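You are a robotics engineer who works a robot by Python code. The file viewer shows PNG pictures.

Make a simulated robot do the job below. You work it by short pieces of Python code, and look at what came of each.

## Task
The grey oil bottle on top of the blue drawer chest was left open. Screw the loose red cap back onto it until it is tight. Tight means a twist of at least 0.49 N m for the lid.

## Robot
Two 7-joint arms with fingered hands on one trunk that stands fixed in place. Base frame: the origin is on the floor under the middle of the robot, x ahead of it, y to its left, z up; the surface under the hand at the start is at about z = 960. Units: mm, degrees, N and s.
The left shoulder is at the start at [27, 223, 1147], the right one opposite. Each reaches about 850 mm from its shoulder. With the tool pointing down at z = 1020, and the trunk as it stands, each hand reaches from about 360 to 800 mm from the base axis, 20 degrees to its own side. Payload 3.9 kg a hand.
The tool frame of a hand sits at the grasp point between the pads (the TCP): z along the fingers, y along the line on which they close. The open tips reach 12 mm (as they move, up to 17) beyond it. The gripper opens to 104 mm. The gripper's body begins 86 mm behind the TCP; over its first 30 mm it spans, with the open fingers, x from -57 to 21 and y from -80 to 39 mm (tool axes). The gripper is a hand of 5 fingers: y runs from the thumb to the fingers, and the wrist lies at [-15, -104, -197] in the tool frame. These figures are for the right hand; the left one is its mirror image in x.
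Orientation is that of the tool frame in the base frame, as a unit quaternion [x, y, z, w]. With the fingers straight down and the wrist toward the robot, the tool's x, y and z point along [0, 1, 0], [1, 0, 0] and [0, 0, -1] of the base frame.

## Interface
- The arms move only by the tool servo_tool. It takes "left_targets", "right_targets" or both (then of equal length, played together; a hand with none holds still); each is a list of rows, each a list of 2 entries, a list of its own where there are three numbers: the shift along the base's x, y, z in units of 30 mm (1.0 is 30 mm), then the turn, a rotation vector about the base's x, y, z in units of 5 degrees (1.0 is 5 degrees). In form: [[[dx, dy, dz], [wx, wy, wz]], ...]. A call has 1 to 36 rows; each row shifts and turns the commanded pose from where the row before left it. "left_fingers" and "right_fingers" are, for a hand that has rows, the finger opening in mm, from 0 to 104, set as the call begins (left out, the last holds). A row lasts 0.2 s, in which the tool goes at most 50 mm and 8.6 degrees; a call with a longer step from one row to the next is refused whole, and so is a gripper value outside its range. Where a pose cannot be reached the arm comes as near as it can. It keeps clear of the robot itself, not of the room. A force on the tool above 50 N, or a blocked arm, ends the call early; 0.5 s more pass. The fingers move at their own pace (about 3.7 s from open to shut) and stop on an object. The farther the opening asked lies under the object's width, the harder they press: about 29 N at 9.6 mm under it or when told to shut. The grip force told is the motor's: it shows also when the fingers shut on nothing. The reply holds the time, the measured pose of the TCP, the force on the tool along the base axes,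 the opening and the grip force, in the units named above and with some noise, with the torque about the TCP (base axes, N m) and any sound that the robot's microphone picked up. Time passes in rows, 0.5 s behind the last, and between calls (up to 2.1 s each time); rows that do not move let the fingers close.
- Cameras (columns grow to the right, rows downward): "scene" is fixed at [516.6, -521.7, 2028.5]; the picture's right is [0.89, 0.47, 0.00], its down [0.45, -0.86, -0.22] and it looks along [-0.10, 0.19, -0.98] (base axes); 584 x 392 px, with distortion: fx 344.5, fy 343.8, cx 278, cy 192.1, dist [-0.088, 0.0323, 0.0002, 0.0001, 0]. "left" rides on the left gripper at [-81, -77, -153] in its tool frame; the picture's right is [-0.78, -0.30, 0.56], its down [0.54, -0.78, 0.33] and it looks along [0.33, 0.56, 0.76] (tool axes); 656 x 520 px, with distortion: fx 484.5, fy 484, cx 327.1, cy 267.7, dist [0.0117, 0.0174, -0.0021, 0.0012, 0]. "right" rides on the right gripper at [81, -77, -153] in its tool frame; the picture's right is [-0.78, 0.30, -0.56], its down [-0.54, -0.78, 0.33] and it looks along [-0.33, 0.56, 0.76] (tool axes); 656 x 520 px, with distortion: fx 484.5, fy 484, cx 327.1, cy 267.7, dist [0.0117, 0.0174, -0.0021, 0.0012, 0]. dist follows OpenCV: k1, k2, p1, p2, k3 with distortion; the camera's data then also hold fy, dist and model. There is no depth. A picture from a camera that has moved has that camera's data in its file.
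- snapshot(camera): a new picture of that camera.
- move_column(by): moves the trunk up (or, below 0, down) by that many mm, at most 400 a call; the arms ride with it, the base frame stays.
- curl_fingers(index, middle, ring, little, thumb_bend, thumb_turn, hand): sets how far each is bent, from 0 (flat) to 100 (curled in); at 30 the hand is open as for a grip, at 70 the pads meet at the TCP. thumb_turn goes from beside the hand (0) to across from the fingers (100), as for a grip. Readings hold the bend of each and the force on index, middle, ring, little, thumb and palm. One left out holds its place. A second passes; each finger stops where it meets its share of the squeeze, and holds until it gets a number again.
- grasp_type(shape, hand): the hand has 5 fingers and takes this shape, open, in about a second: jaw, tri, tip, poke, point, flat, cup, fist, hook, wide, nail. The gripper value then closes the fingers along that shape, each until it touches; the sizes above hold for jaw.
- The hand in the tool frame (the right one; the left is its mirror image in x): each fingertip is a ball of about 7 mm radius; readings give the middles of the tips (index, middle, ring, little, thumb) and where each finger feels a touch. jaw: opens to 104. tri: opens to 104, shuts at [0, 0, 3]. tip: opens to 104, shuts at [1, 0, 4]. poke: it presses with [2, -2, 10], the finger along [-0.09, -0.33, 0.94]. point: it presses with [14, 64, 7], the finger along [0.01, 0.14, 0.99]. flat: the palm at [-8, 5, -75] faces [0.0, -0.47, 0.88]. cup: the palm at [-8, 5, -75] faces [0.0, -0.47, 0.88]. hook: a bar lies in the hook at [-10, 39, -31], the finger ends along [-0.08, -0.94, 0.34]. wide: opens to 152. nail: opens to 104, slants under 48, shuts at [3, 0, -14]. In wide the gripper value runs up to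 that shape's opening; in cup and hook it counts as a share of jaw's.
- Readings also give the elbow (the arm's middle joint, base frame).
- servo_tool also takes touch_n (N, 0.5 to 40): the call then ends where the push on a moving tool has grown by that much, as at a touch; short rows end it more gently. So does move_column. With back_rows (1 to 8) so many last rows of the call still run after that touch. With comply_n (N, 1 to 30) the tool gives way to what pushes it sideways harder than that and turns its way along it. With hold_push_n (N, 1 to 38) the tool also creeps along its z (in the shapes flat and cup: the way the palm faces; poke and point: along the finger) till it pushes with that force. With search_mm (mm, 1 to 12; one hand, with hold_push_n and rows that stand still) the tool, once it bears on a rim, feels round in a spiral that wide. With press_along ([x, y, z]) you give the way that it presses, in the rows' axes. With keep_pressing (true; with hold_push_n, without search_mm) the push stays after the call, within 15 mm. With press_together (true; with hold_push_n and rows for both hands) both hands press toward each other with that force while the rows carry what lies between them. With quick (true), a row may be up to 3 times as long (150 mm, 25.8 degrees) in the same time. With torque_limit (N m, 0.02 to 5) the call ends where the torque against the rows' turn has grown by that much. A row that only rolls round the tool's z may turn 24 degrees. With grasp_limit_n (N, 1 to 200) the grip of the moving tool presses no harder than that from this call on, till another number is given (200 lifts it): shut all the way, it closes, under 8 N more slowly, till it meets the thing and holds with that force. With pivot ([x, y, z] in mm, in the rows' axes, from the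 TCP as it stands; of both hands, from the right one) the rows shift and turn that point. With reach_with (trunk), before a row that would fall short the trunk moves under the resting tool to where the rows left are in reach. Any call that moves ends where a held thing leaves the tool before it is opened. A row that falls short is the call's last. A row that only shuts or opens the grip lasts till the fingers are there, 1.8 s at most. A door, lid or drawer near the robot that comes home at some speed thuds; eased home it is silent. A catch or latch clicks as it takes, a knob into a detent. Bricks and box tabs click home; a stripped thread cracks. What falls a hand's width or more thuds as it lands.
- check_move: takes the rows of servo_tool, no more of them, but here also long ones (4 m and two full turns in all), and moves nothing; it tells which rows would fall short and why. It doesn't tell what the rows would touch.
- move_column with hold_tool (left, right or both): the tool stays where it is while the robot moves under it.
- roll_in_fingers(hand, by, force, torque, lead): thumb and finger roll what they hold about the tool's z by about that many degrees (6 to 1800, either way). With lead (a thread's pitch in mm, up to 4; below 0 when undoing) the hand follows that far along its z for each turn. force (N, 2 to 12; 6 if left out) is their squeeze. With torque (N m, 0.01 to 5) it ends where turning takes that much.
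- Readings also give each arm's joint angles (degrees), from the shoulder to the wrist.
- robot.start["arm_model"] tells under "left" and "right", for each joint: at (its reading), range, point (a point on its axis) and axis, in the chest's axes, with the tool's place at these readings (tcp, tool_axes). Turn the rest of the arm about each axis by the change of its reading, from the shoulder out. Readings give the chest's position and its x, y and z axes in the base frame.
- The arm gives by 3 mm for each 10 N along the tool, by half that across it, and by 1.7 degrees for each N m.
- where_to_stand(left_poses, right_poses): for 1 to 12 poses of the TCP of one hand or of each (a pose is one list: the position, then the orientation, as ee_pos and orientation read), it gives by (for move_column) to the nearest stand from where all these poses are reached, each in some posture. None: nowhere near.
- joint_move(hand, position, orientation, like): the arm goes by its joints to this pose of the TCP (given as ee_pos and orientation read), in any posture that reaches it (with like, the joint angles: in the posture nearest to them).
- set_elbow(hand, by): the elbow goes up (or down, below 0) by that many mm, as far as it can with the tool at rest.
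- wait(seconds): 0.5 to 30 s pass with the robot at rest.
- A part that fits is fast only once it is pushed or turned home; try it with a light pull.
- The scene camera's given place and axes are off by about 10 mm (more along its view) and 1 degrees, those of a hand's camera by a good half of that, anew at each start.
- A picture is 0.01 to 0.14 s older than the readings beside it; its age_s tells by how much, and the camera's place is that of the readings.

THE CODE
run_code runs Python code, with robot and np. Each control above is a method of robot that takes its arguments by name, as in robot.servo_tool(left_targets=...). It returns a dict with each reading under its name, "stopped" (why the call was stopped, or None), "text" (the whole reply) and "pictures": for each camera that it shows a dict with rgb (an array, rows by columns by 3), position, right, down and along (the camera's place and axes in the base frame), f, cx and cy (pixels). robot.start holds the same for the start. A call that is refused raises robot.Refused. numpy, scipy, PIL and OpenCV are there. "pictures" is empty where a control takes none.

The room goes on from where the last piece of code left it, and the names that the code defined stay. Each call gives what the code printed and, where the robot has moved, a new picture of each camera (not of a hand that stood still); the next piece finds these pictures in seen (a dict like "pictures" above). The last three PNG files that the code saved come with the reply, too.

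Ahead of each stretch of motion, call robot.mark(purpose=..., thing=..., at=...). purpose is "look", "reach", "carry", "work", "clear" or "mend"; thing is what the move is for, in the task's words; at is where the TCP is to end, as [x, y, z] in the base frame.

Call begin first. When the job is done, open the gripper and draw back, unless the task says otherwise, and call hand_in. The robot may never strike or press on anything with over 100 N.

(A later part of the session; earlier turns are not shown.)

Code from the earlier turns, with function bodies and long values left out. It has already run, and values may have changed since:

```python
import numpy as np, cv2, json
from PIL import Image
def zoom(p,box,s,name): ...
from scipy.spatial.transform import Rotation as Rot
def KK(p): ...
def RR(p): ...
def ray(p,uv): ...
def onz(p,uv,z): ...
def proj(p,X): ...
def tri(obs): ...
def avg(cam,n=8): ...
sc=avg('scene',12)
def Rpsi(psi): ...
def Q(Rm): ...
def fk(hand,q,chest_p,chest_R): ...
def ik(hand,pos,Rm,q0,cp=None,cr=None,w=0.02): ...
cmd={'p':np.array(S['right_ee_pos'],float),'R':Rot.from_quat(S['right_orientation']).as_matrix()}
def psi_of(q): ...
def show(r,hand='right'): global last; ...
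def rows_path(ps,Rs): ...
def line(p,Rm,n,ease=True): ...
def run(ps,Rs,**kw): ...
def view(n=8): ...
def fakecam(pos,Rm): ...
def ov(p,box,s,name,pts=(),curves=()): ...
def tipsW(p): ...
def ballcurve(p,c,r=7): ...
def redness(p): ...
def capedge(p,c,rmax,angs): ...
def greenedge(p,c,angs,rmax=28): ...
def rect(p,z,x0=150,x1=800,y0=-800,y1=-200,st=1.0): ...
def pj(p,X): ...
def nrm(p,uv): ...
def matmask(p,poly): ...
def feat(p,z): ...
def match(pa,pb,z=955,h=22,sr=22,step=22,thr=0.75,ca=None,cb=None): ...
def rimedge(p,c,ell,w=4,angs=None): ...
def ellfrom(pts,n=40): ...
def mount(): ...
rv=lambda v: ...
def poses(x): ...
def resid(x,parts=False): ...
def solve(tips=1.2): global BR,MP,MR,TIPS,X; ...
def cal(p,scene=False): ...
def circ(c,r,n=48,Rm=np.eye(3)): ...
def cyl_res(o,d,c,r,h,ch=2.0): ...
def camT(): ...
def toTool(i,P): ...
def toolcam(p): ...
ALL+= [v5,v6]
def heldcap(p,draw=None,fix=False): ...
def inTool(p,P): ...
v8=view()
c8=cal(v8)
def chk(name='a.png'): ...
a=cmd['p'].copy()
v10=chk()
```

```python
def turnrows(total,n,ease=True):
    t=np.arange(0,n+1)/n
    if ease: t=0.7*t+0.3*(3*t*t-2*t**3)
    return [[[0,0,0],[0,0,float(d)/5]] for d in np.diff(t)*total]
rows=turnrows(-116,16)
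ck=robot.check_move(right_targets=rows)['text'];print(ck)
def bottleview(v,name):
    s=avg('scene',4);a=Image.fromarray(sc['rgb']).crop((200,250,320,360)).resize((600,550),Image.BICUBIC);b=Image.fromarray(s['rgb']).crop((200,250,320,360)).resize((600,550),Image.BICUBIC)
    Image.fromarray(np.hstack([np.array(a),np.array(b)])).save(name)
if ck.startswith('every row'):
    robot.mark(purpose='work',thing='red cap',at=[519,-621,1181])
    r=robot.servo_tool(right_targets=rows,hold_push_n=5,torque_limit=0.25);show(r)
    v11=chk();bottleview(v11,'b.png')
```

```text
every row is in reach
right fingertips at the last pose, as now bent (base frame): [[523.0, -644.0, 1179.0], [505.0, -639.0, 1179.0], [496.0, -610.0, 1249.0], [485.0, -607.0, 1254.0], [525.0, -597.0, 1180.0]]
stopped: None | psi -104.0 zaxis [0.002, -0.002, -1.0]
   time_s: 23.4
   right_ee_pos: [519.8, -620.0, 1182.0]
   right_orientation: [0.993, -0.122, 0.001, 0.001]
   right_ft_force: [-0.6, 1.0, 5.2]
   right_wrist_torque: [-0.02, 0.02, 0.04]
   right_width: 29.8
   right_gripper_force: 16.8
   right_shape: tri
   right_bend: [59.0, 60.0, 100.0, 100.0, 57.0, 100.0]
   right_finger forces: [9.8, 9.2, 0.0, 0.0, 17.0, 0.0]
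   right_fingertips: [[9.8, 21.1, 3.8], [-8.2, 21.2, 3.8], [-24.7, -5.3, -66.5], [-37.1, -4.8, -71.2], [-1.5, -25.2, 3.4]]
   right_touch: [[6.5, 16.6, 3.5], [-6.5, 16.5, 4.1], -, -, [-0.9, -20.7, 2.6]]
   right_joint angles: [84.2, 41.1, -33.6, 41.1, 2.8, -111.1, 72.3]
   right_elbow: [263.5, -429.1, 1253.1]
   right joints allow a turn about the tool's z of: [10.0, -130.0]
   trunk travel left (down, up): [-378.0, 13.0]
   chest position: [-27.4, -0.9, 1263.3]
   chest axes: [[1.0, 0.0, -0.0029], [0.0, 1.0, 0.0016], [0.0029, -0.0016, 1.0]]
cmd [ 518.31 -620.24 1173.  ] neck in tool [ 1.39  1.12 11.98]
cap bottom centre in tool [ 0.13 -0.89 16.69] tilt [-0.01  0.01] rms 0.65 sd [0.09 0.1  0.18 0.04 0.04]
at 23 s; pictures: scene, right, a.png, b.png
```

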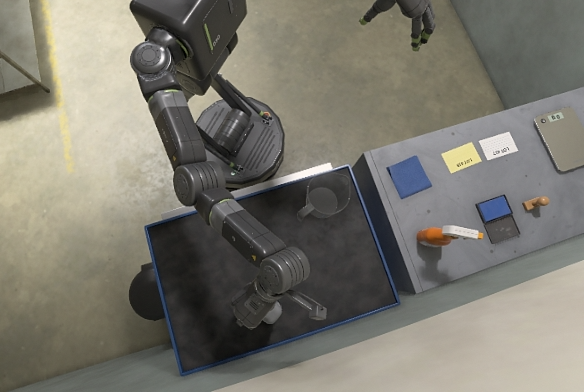

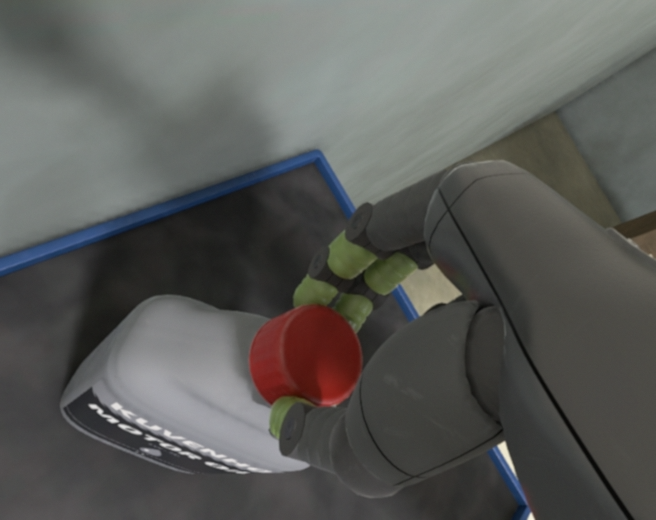

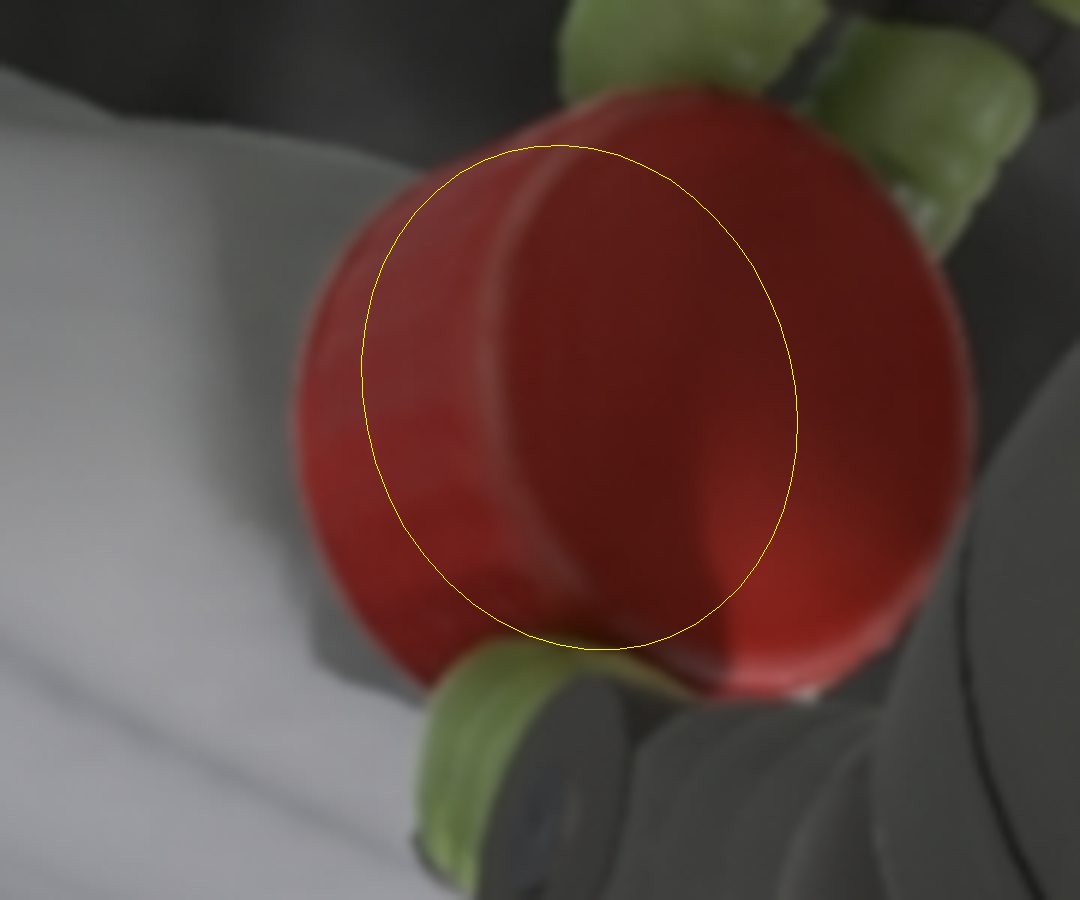

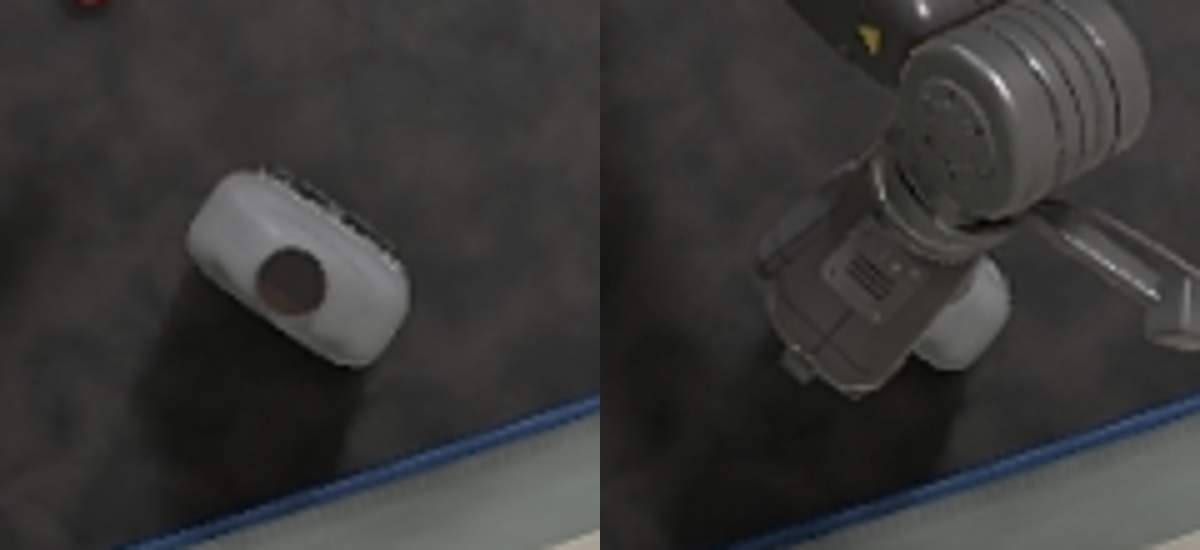

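```python
Z=[[0,0,0],[0,0,0]]
robot.mark(purpose='work',thing='red cap',at=[519,-621,1180])
def back(deg,shift=(0,0,0),op=50):
    for n in (max(3,int(np.ceil(deg/11.7))),int(np.ceil(deg/7.3))):
        rows=turnrows(deg,n)
        for q in rows: q[0]=(np.array(shift)/30/n).tolist()
        try:
            r=robot.servo_tool(right_targets=[Z]*3+rows,right_fingers=op);show(r);return r
        except robot.Refused as e: print('refused',e)
r=back(116)
v12=chk()
```

```text
stopped: None | psi 12.0 zaxis [0.0, 0.0, -1.0]
   time_s: 28.7
   right_ee_pos: [519.6, -620.6, 1177.9]
   right_orientation: [0.629, 0.777, 0.0, 0.0]
   right_ft_force: [-0.6, 0.1, -0.1]
   right_wrist_torque: [0.0, -0.01, -0.01]
   right_width: 49.8
   right_gripper_force: 0.0
   right_shape: tri
   right_bend: [51.0, 51.0, 95.0, 96.0, 51.0, 100.0]
   right_finger forces: [0.0, 0.0, 0.1, 0.1, 0.0, 0.0]
   right_fingertips: [[8.1, 31.7, 4.4], [-8.7, 32.2, 3.4], [-25.1, -6.5, -55.1], [-36.5, -9.0, -62.5], [-0.3, -33.0, 3.0]]
   right_joint angles: [79.2, 55.5, -19.7, 40.8, 59.1, -91.8, -39.7]
   right_elbow: [200.9, -489.7, 1245.7]
   right joints allow a turn about the tool's z of: [130.0, -10.0]
   trunk travel left (down, up): [-378.0, 14.0]
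   chest position: [-27.6, -4.4, 1264.2]
   chest axes: [[1.0, 0.0, -0.0029], [0.0, 1.0, 0.0026], [0.0029, -0.0026, 1.0]]
cmd [ 518.31 -620.24 1173.  ] neck in tool [-0.16 -2.39  7.23]
cap bottom centre in tool [ 1.76  1.92 14.25] tilt [-0. -0.] rms 0.66 sd [0.08 0.09 0.16 0.04 0.04]
at 29 s; pictures: scene, right, a.png
```

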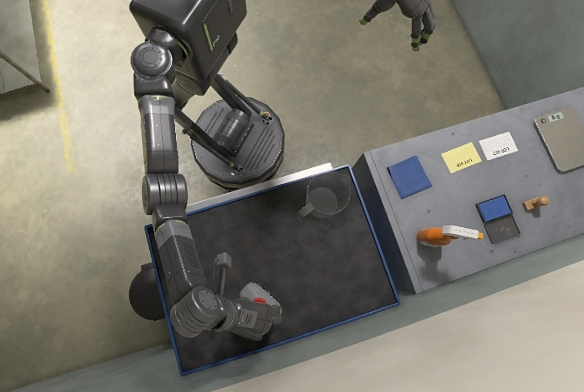

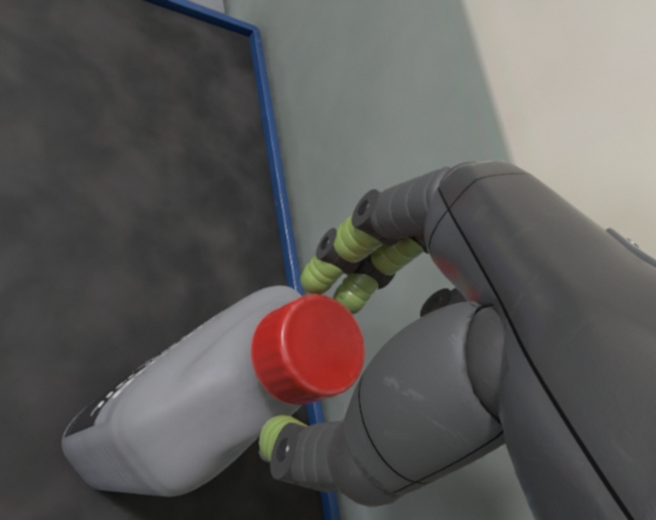

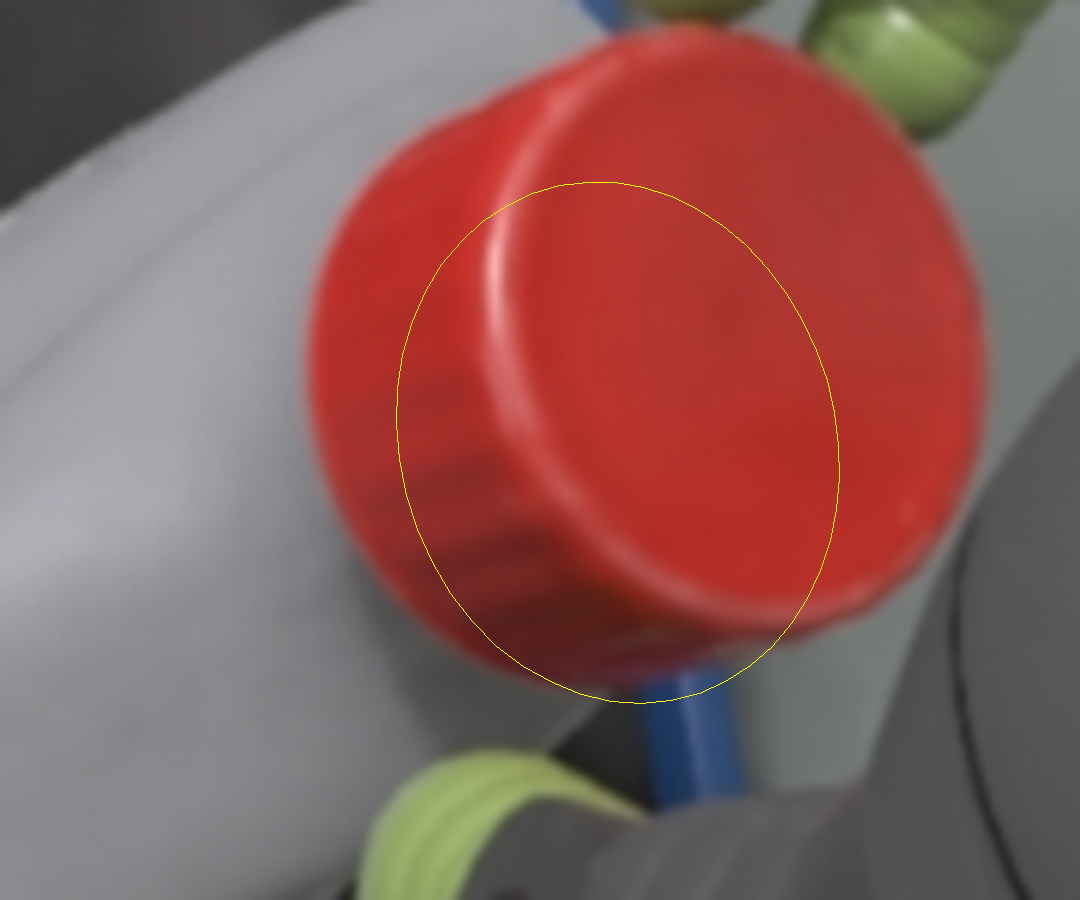

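```python
def rect2(p,z,box=(430,620,-700,-540),st=0.35): return rect(p,z,box[0],box[1],box[2],box[3],st)
Image.fromarray(np.vstack([np.hstack([rect2(cal(v),z) for v in (v10,v12)]) for z in (965,1125)])).save('a.png')
bottleview(v12,'b.png')
a=robot.snapshot(camera='right')['pictures']['right']
Image.fromarray(np.hstack([v10['rgb'][250:,:400],a['rgb'][250:,:400]])).resize((1600,540),Image.BICUBIC).save('c.png')
heldcap(v12)
```

```text
cap bottom centre in tool [ 1.56  2.25 14.42] tilt [-1.61 -0.94] rms 0.66 sd [0.14 0.2  0.17 0.92 0.68]
at 29 s; pictures: a.png, b.png, c.png
```

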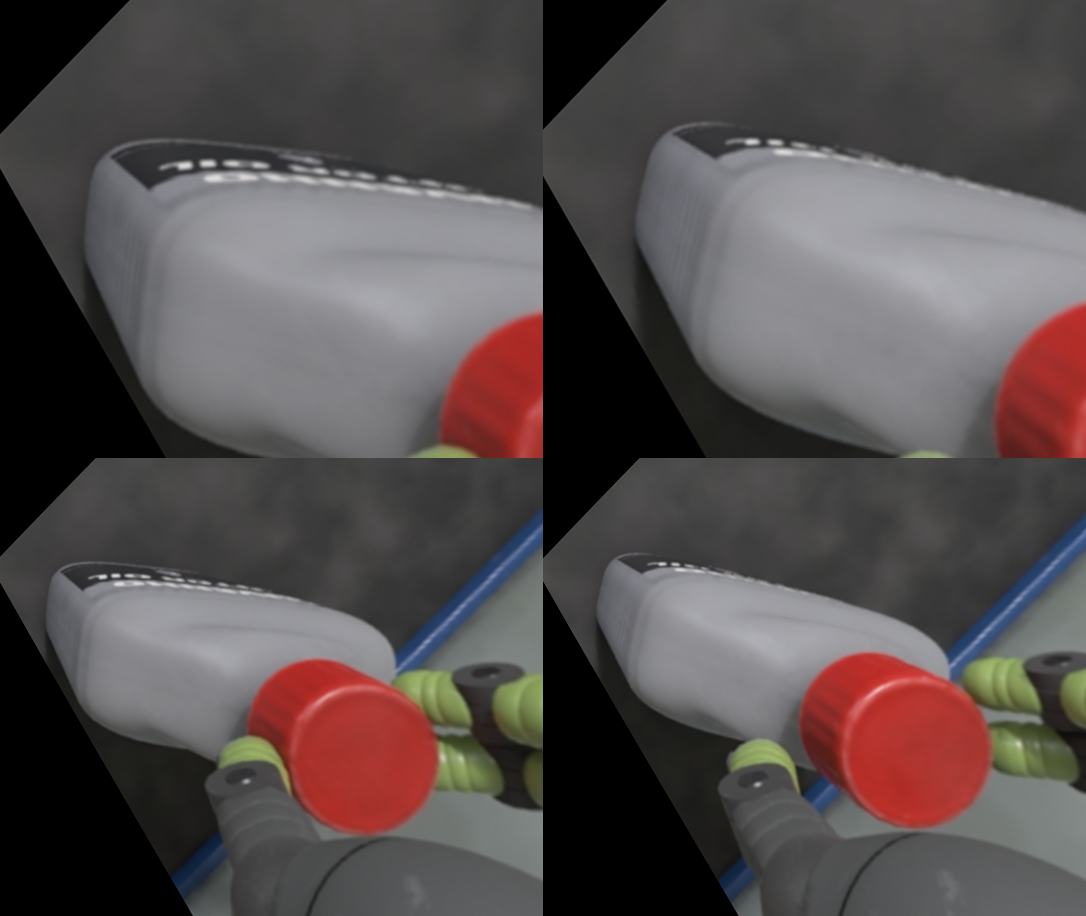

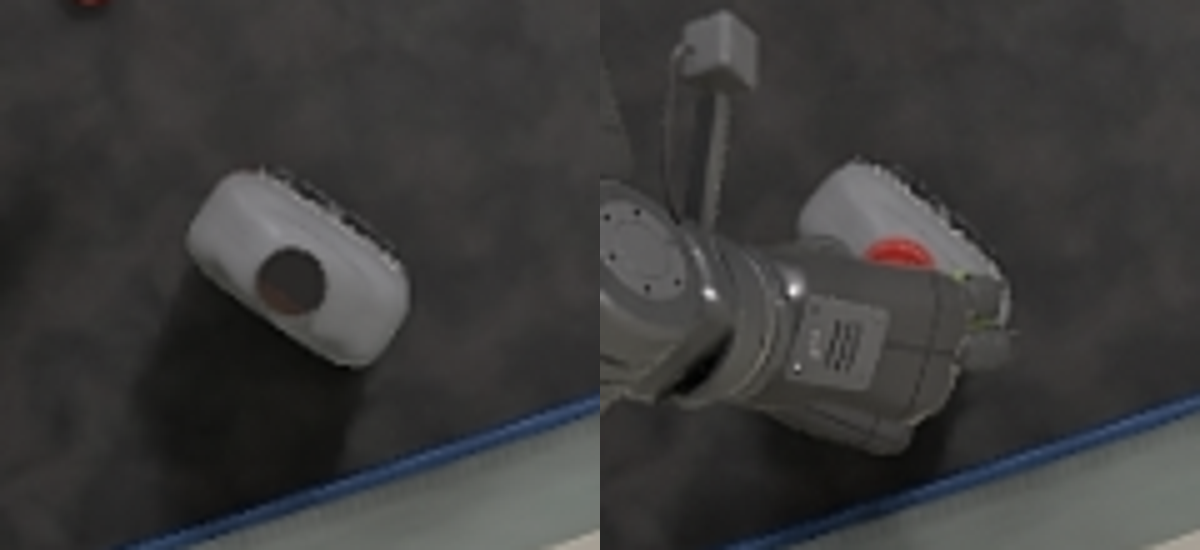

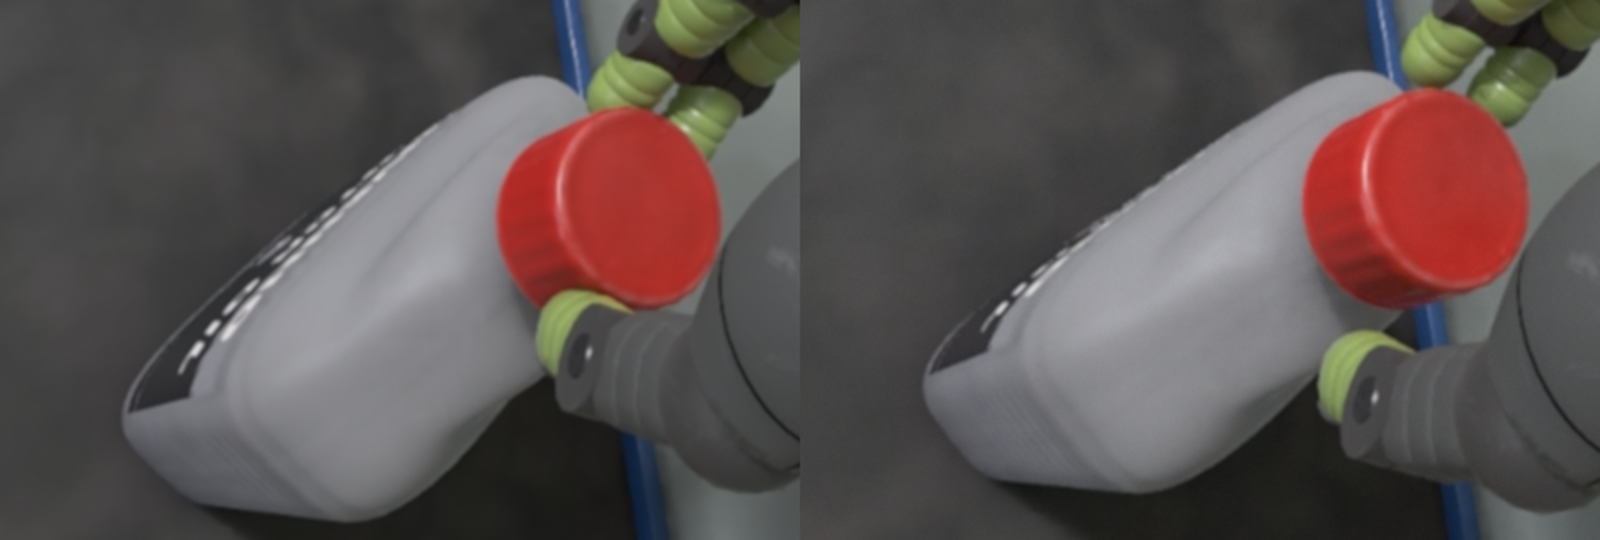

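```python
def camfrom(p,o,R):
    q=dict(p);q['position']=o;q['right'],q['down'],q['along']=R.T;return q
PZ0=poses(X);REF=[camfrom(ALL[i],*PZ0[i]) for i in range(len(ALL))]
def tcpcam(p):
    Rm=Rot.from_quat(p['q']).as_matrix();mo,mR=camT();return camfrom(p,p['tcp']+Rm@mo,Rm@mR)
def automask(p):
    c=cal(p);corn=np.array([onz(REF[0],uv,970) for uv in [(150,229),(347,170),(394,301),(184,370)]]);corn[:,2]=X[12]
    us,vs=np.meshgrid(np.arange(656),np.arange(520));d=nrm(c,np.c_[us.ravel(),vs.ravel()])@RR(c).T;W=(c['position']+d*((X[12]-c['position'][2])/d[:,2])[:,None])[:,:2]
    ok=d[:,2]<0
    for k in range(4):
        e=corn[(k+1)%4,:2]-corn[k,:2];w=W-corn[k,:2];ok&=(e[0]*w[:,1]-e[1]*w[:,0])<0
    m=matmask(p,[(3,3),(430,3),(430,160),(350,190),(285,280),(240,330),(250,470),(330,515),(3,515)]);m[~ok.reshape(520,656)]=0
    box=np.array([[520+a*68,-620+b*42,z] for a in(-1,1) for b in(-1,1) for z in(958,1150)]);h=cv2.convexHull(pj(c,box).astype(np.int32));cv2.fillPoly(m,[h],0)
    return m
def matoff(p,c):
    out=[]
    for i in (0,1,2,6):
        m=match(ALL[i],p,z=X[12],ca=REF[i],cb=c,sr=8,h=18,step=15,thr=0.7)
        if m is None: continue
        def hit(c,n): d=n@RR(c).T;return (c['position']+d*((X[12]-c['position'][2])/d[:,2])[:,None])[:,:2]
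        dd=hit(REF[i],m[0])-hit(c,m[1]);out.append((i,len(dd),np.median(dd,0).round(1).tolist()))
    return out
for nm,p in (('v10',v10),('v11',v11),('v12',v12)):
    p['mask']=automask(p)
    print(nm,'camera-reported',matoff(p,cal(p)));print(nm,'tcp-based      ',matoff(p,tcpcam(p)),(cal(p)['position']-tcpcam(p)['position']))
```

```text
v10 camera-reported [(0, 134, [0.9, -1.1]), (1, 84, [1.2, -1.2]), (2, 58, [1.0, -1.3]), (6, 155, [1.2, -1.0])]
v10 tcp-based       [(0, 135, [2.3, -1.0]), (1, 84, [2.4, -1.1]), (2, 58, [2.2, -1.2]), (6, 155, [2.5, -0.9])] [ 1.18 -0.17 -0.84]
v11 camera-reported []
v11 tcp-based       [] [-2.01  0.14  0.67]
v12 camera-reported [(0, 144, [-1.0, -1.1]), (1, 84, [-1.0, -1.5]), (2, 57, [-0.9, -1.3]), (6, 154, [-0.9, -1.2])]
v12 tcp-based       [(0, 142, [-0.0, -1.2]), (1, 85, [-0.1, -1.5]), (2, 58, [0.0, -1.3]), (6, 154, [0.0, -1.2])] [ 2.07 -0.73  0.22]
at 29 s; pictures: none, as the robot has not moved
```

```python
r=robot.servo_tool(right_targets=[[[2.0/30,1.8/30,0.5/30],[0,0,0]]]+[Z]*5,right_fingers=12);show(r)
v13=chk()
```

```text
stopped: None | psi 12.0 zaxis [0.0, 0.0, -1.0]
   time_s: 30.3
   right_ee_pos: [522.6, -618.9, 1178.6]
   right_orientation: [0.629, 0.777, 0.0, 0.0]
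   right_ft_force: [-0.8, 0.6, 0.1]
   right_mean force: [-0.71, -0.29, 0.18]
   right_wrist_torque: [-0.01, -0.06, 0.0]
   right_width: 25.7
   right_gripper_force: 29.5
   right_shape: tri
   right_bend: [58.0, 59.0, 100.0, 100.0, 58.0, 100.0]
   right_finger forces: [14.9, 12.9, 0.0, 0.1, 28.0, 0.0]
   right_fingertips: [[9.0, 21.6, 3.5], [-9.8, 20.5, 3.8], [-25.7, -7.1, -63.0], [-36.1, -7.0, -68.0], [0.1, -24.2, 2.2]]
   right_touch: [[8.3, 17.9, 4.2], [-7.3, 17.1, 4.2], -, -, [-0.2, -19.5, 3.4]]
   right_joint angles: [79.3, 55.2, -19.7, 40.8, 59.0, -91.7, -39.5]
   right_elbow: [204.7, -487.4, 1245.5]
   right joints allow a turn about the tool's z of: [130.0, -10.0]
   trunk travel left (down, up): [-378.0, 14.0]
   chest position: [-27.8, -4.5, 1264.2]
   chest axes: [[1.0, 0.0, -0.0028], [0.0, 1.0, 0.0027], [0.0028, -0.0027, 1.0]]
cmd [ 518.31 -620.24 1173.  ] neck in tool [-0.6  -3.42  8.62]
cap bottom centre in tool [ 1.08  0.78 14.9 ] tilt [-0.01 -0.  ] rms 1.18 sd [0.09 0.11 0.19 0.04 0.04]
at 30 s; pictures: scene, right, a.png
```

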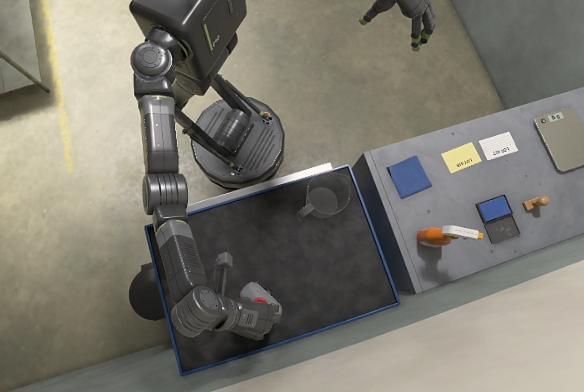

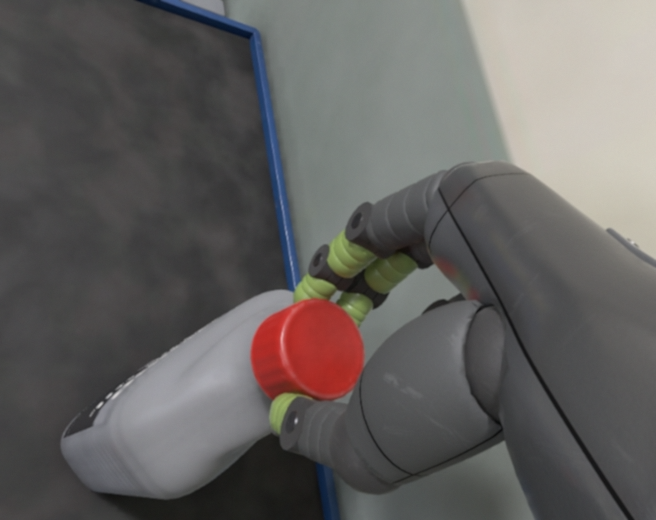

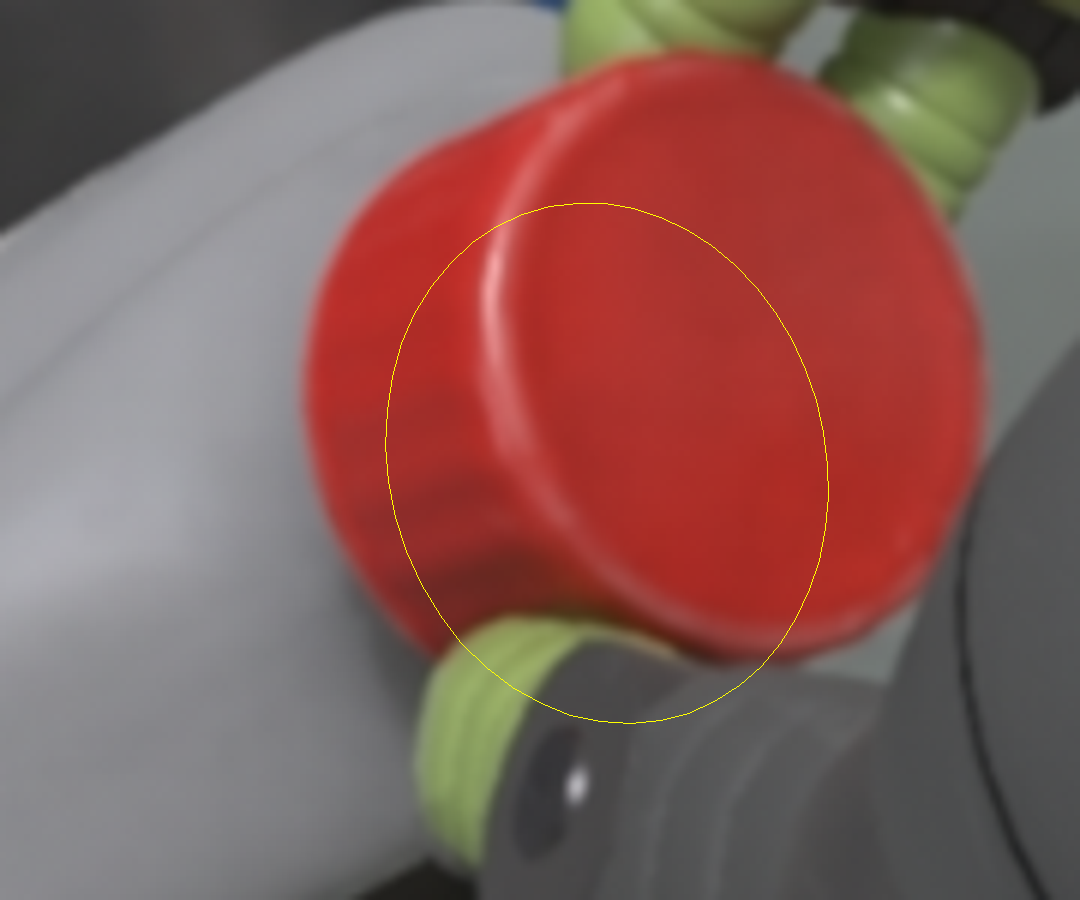

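```python
robot.mark(purpose='work',thing='red cap',at=[522,-619,1177])
r=robot.servo_tool(right_targets=[Z]*3+turnrows(-116,18),hold_push_n=16,torque_limit=0.2);show(r)
v14=chk();bottleview(v14,'b.png')
```

```text
stopped: None | psi -104.0 zaxis [0.005, -0.005, -1.0]
   time_s: 35.1
   right_ee_pos: [519.0, -617.8, 1176.1]
   right_orientation: [0.993, -0.122, 0.003, 0.002]
   right_ft_force: [-3.1, 0.8, 15.1]
   right_wrist_torque: [0.01, -0.02, 0.04]
   right_width: 26.9
   right_gripper_force: 29.5
   right_shape: tri
   right_bend: [59.0, 60.0, 100.0, 100.0, 58.0, 100.0]
   right_finger forces: [16.0, 14.7, 0.0, 0.0, 30.8, 0.0]
   right_fingertips: [[8.7, 20.6, 4.2], [-7.7, 20.7, 3.6], [-25.0, -3.9, -65.5], [-37.0, -3.8, -71.1], [-0.8, -24.4, 1.9]]
   right_touch: [[7.5, 17.5, 3.4], [-6.8, 17.0, 3.3], -, -, [0.1, -19.9, 2.7]]
   right_joint angles: [82.9, 40.2, -30.6, 40.6, 0.2, -110.4, 72.1]
   right_elbow: [268.2, -426.1, 1247.3]
   right joints allow a turn about the tool's z of: [10.0, -130.0]
   trunk travel left (down, up): [-378.0, 14.0]
   chest position: [-29.1, -0.0, 1262.5]
   chest axes: [[1.0, -0.0001, -0.0011], [0.0001, 1.0, 0.0002], [0.0011, -0.0002, 1.0]]
cmd [ 518.31 -620.24 1173.  ] neck in tool [1.59 3.51 5.46]
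cap bottom centre in tool [ 1.07  0.09 13.08] tilt [-0.01  0.  ] rms 1.23 sd [0.09 0.11 0.21 0.04 0.04]
at 35 s; pictures: scene, right, a.png, b.png
```

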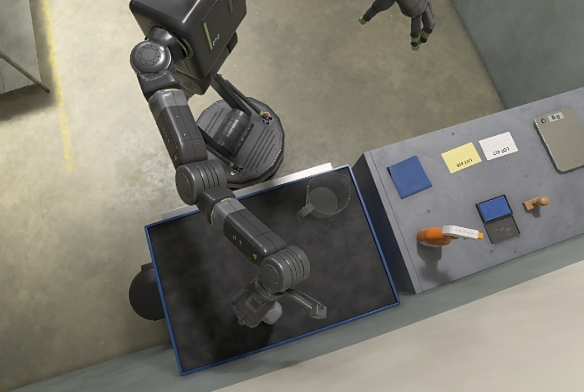

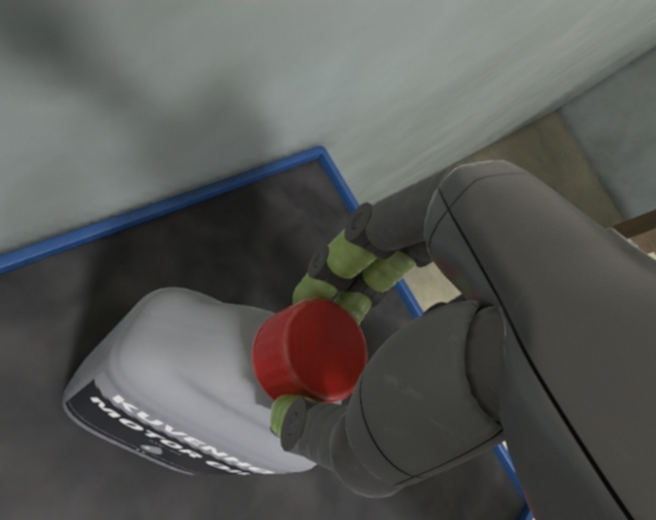

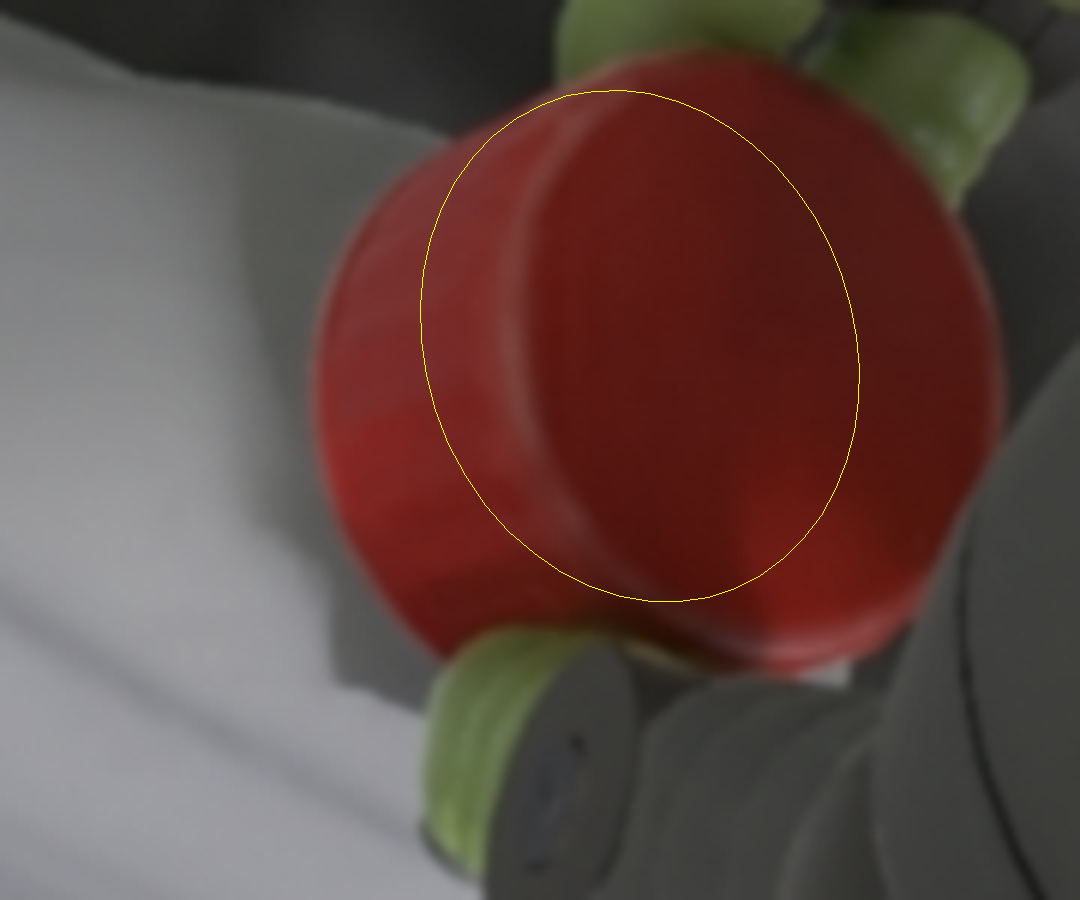

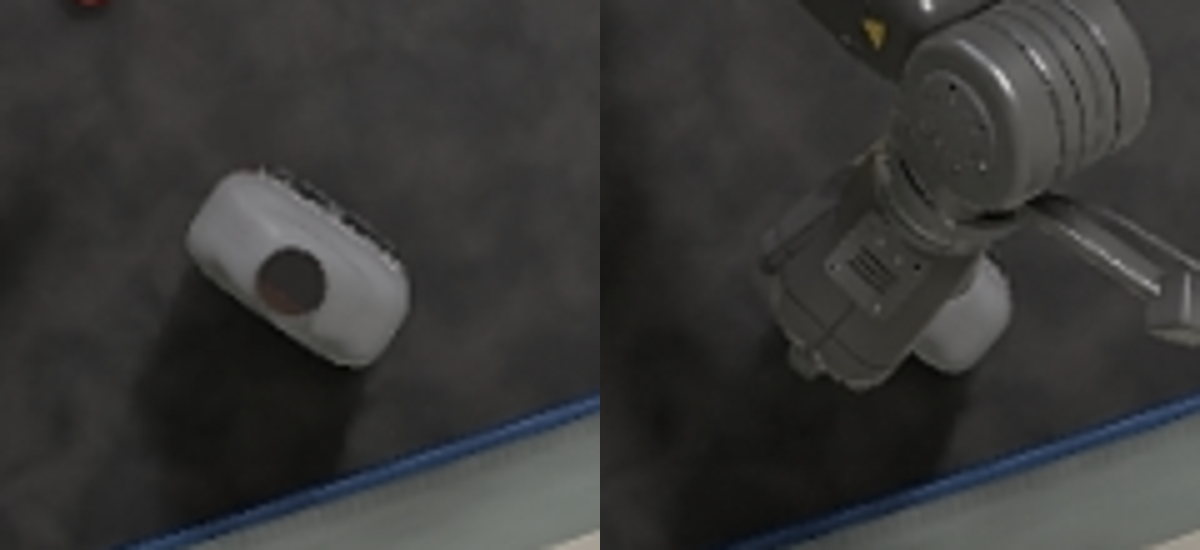

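```python
robot.mark(purpose='work',thing='red cap',at=[522,-619,1177])
def back(deg,up,shift=(0,0,0),op=50):
    n=max(3,int(np.ceil(deg/11.7)));rows=turnrows(deg,n)
    for q in rows: q[0]=(np.array(shift)/30/n).tolist()
    pre=[[[0,0,up*0.6/30],[0,0,0]],[[0,0,up*0.4/30],[0,0,0]],Z,Z]
    r=robot.servo_tool(right_targets=pre+rows,right_fingers=op);show(r);return r
r=back(116,8)
v15=chk()
Image.fromarray(np.vstack([np.hstack([rect2(cal(v),z) for v in (v12,v15)]) for z in (965,1125)])).save('c.png')
bottleview(v15,'b.png')
```

```text
stopped: None | psi 11.9 zaxis [-0.004, -0.005, -1.0]
   time_s: 38.4
   right_ee_pos: [521.0, -619.1, 1175.1]
   right_orientation: [0.63, 0.776, -0.003, 0.0]
   right_ft_force: [0.2, 0.0, -0.3]
   right_wrist_torque: [-0.01, -0.03, 0.01]
   right_width: 50.8
   right_gripper_force: 0.1
   right_shape: tri
   right_bend: [50.0, 51.0, 95.0, 96.0, 50.0, 100.0]
   right_finger forces: [0.0, 0.1, 0.0, 0.0, 0.0, 0.1]
   right_fingertips: [[9.5, 31.5, 3.6], [-8.2, 32.0, 3.2], [-24.1, -7.5, -54.6], [-36.8, -9.5, -62.4], [0.1, -32.1, 3.3]]
   right_joint angles: [77.7, 54.8, -17.2, 41.6, 57.4, -92.0, -39.5]
   right_elbow: [204.8, -486.4, 1242.0]
   right joints allow a turn about the tool's z of: [130.0, -10.0]
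   trunk travel left (down, up): [-378.0, 14.0]
   chest position: [-27.5, -2.8, 1262.9]
   chest axes: [[1.0, 0.0, -0.003], [0.0, 1.0, 0.0026], [0.003, -0.0026, 1.0]]
cmd [ 518.31 -620.24 1173.  ] neck in tool [-0.86 -2.51  3.29]
cap bottom centre in tool [-0.94  3.55 14.57] tilt [-0.  0.] rms 1.1 sd [0.09 0.11 0.2  0.04 0.04]
at 38 s; pictures: scene, right, a.png, c.png, b.png
```

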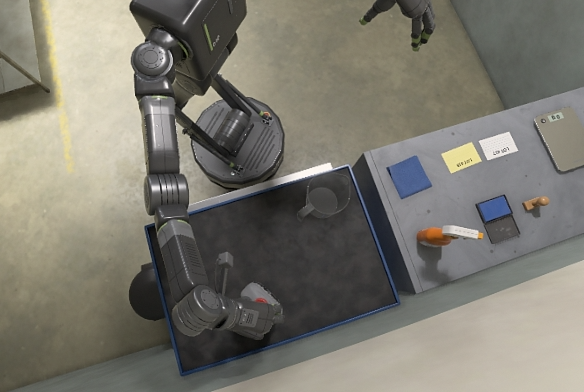

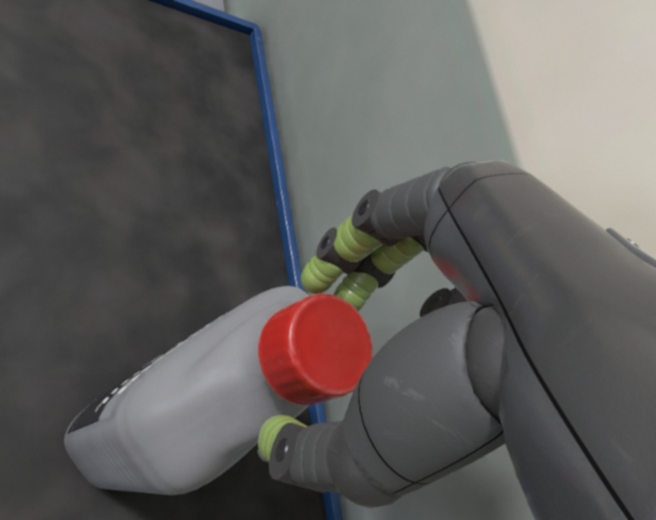

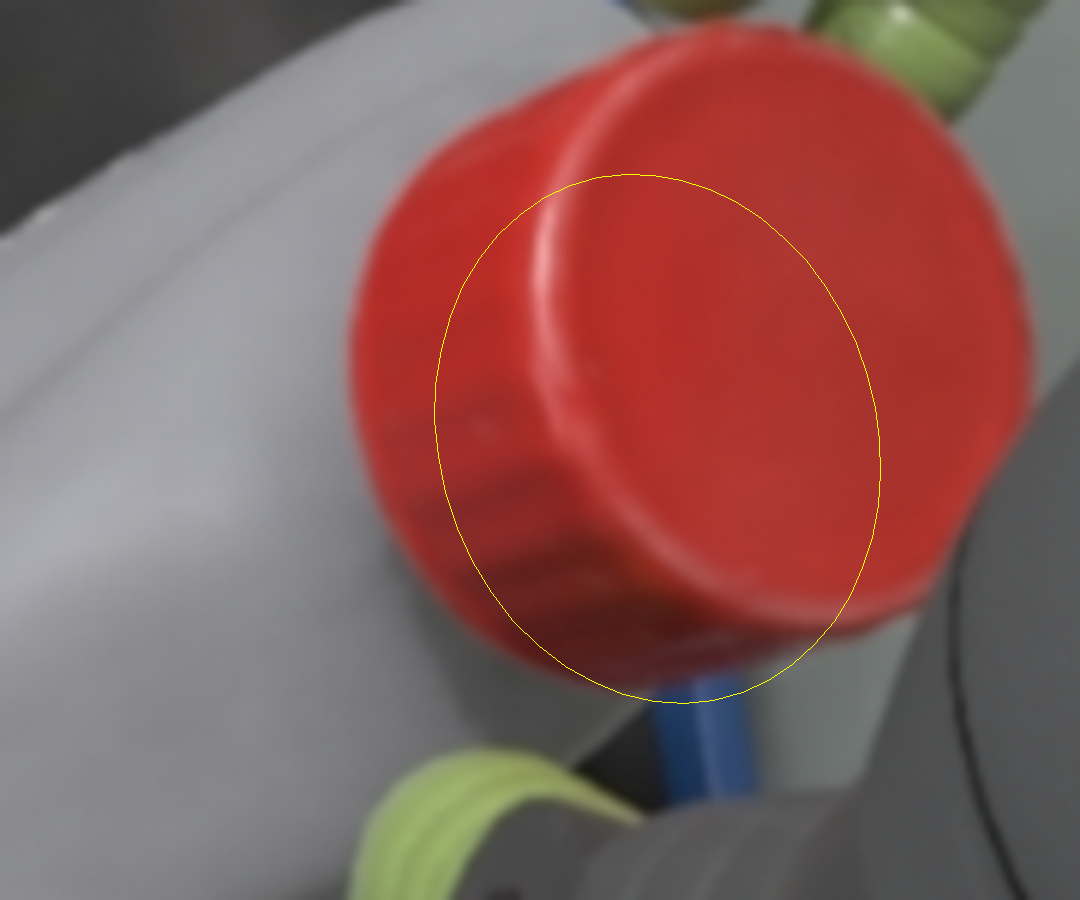

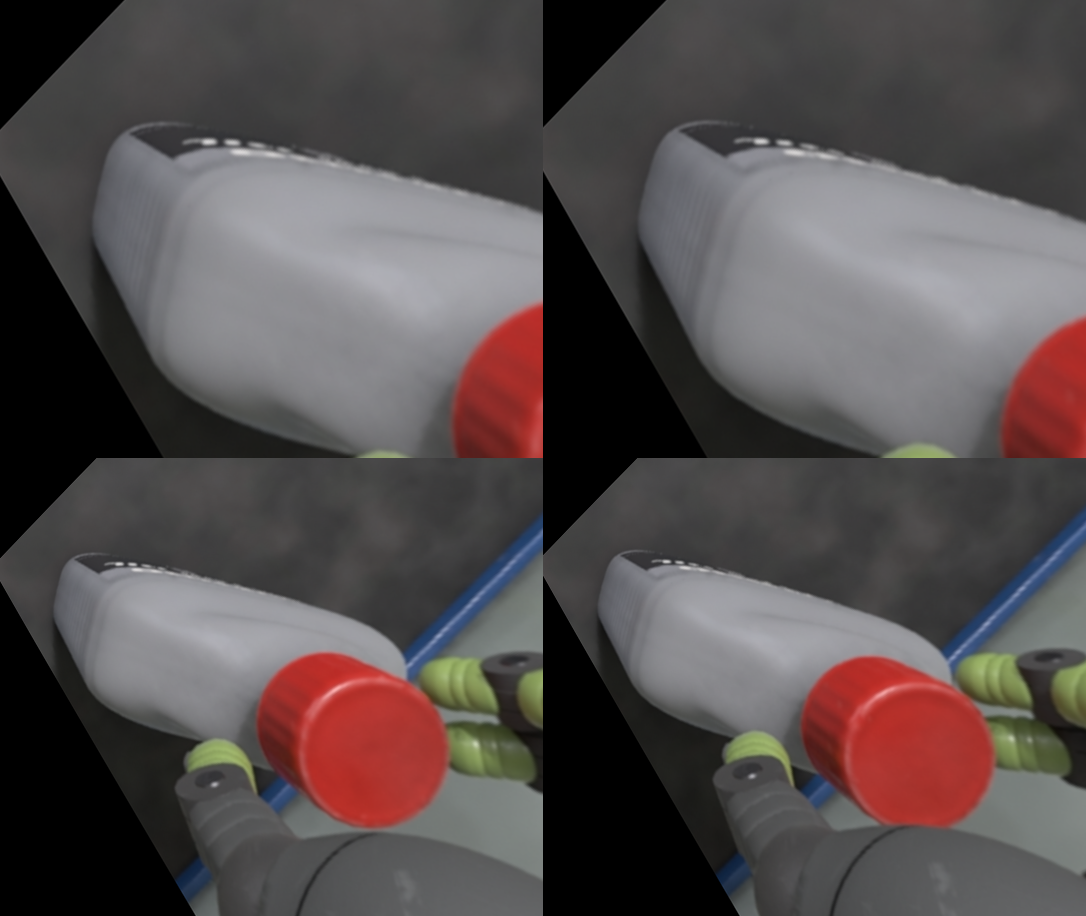

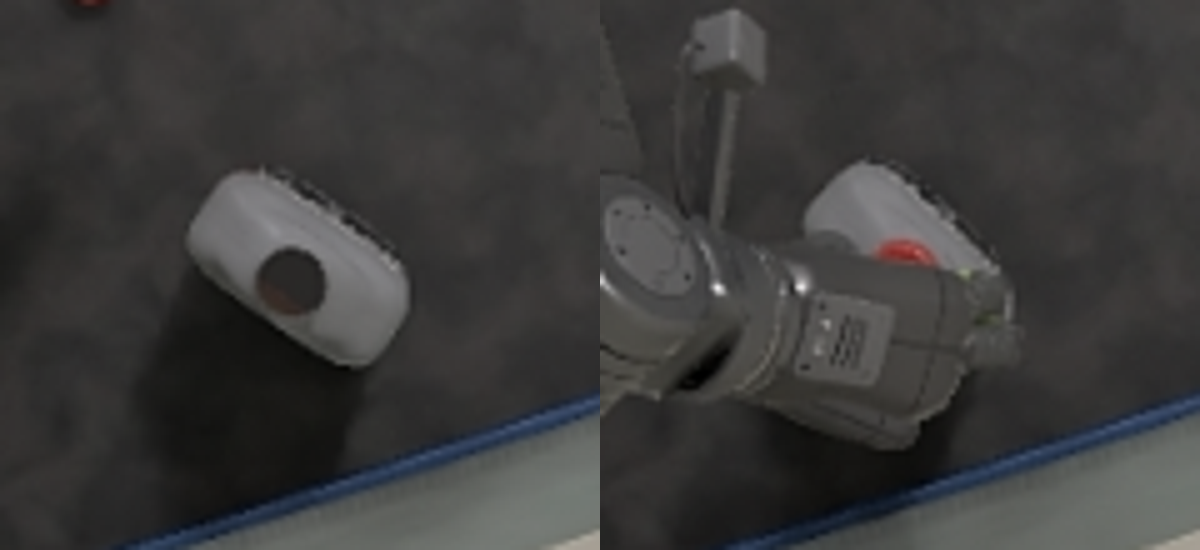

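```python
robot.mark(purpose='work',thing='red cap',at=[523,-619,1174])
r=robot.servo_tool(right_targets=[[[2.0/30,-0.4/30,1.0/30],[0,0,0]]]+[Z]*4,right_fingers=12);show(r)
v16=view();heldcap(v16,fix=True)
if r['stopped'] is None and r['right_gripper_force']>20 and np.linalg.norm(r['right_ft_force'][:2])<4:
    rows=turnrows(-116,20)
    for q in rows: q[0]=[-0.8/30/20,0,0]
    r=robot.servo_tool(right_targets=[Z]*3+rows,hold_push_n=20,torque_limit=0.2);show(r)
v17=chk();bottleview(v17,'b.png')
```

```text
stopped: None | psi 11.8 zaxis [-0.003, -0.003, -1.0]
   time_s: 40.7
   right_ee_pos: [523.8, -619.2, 1174.7]
   right_orientation: [0.631, 0.776, -0.002, 0.0]
   right_ft_force: [-1.0, 1.0, 0.4]
   right_mean force: [-0.51, 0.43, -0.05]
   right_wrist_torque: [-0.01, 0.02, 0.0]
   right_width: 27.9
   right_gripper_force: 29.3
   right_shape: tri
   right_bend: [58.0, 59.0, 100.0, 100.0, 57.0, 100.0]
   right_finger forces: [14.8, 13.3, 0.1, 0.1, 26.9, 0.0]
   right_fingertips: [[9.0, 21.8, 3.6], [-9.1, 21.6, 2.8], [-24.7, -5.2, -64.9], [-36.9, -6.0, -70.5], [0.0, -23.9, 2.4]]
   right_touch: [[6.8, 19.0, 4.2], [-7.3, 17.7, 2.6], -, -, [0.6, -19.4, 3.1]]
   right_joint angles: [78.6, 54.3, -17.5, 40.5, 56.9, -91.8, -39.9]
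   right_elbow: [205.8, -487.8, 1245.3]
   right joints allow a turn about the tool's z of: [120.0, -10.0]
   trunk travel left (down, up): [-378.0, 14.0]
   chest position: [-27.4, -3.3, 1262.9]
   chest axes: [[1.0, 0.0, -0.0031], [0.0, 1.0, 0.003], [0.0031, -0.003, 1.0]]
cap bottom centre in tool [-0.4   1.78 13.4 ] tilt [-0.01 -0.01] rms 2.3 sd [0.1  0.14 0.24 0.04 0.04]
stopped: stopped in row 12 (right hand): the torque grew by the amount asked; the commanded pose is now the measured one | psi -35.2 zaxis [0.025, -0.009, -1.0]
   time_s: 44.4
   right_ee_pos: [525.2, -619.7, 1174.5]
   right_orientation: [0.888, 0.46, 0.009, 0.01]
   right_ft_force: [-1.4, -0.3, 3.5]
   right_wrist_torque: [-0.01, 0.02, 0.06]
   right_width: 26.2
   right_gripper_force: 28.9
   right_shape: tri
   right_bend: [60.0, 58.0, 100.0, 100.0, 58.0, 100.0]
   right_finger forces: [16.6, 14.2, 0.0, 0.0, 28.7, 0.1]
   right_fingertips: [[9.7, 20.2, 4.1], [-8.0, 23.2, 2.8], [-24.7, -5.2, -64.9], [-36.9, -6.0, -70.5], [-6.9, -23.0, 1.4]]
   right_touch: [[6.9, 16.7, 3.8], [-7.5, 19.3, 3.3], -, -, [-5.3, -18.6, 1.2]]
   right_joint angles: [64.1, 56.7, -16.7, 66.6, 36.3, -90.1, 17.5]
   right_elbow: [183.5, -497.7, 1200.3]
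   right joints allow a turn about the tool's z of: [80.0, -60.0]
   trunk travel left (down, up): [-378.0, 14.0]
   chest position: [-28.0, -2.7, 1262.8]
   chest axes: [[1.0, -0.0001, -0.0027], [0.0001, 1.0, 0.0025], [0.0027, -0.0025, 1.0]]
   stopped in row 12 (right hand): the torque grew by the amount asked; the commanded pose is now the measured one
cmd [ 518.31 -620.24 1173.  ] neck in tool [-3.65 -4.42  3.58]
cap bottom centre in tool [-6.18  5.5  19.53] tilt [-0.01  0.  ] rms 16.22 sd [0.15 0.19 0.35 0.04 0.04]
at 44 s; pictures: scene, right, a.png, b.png
```

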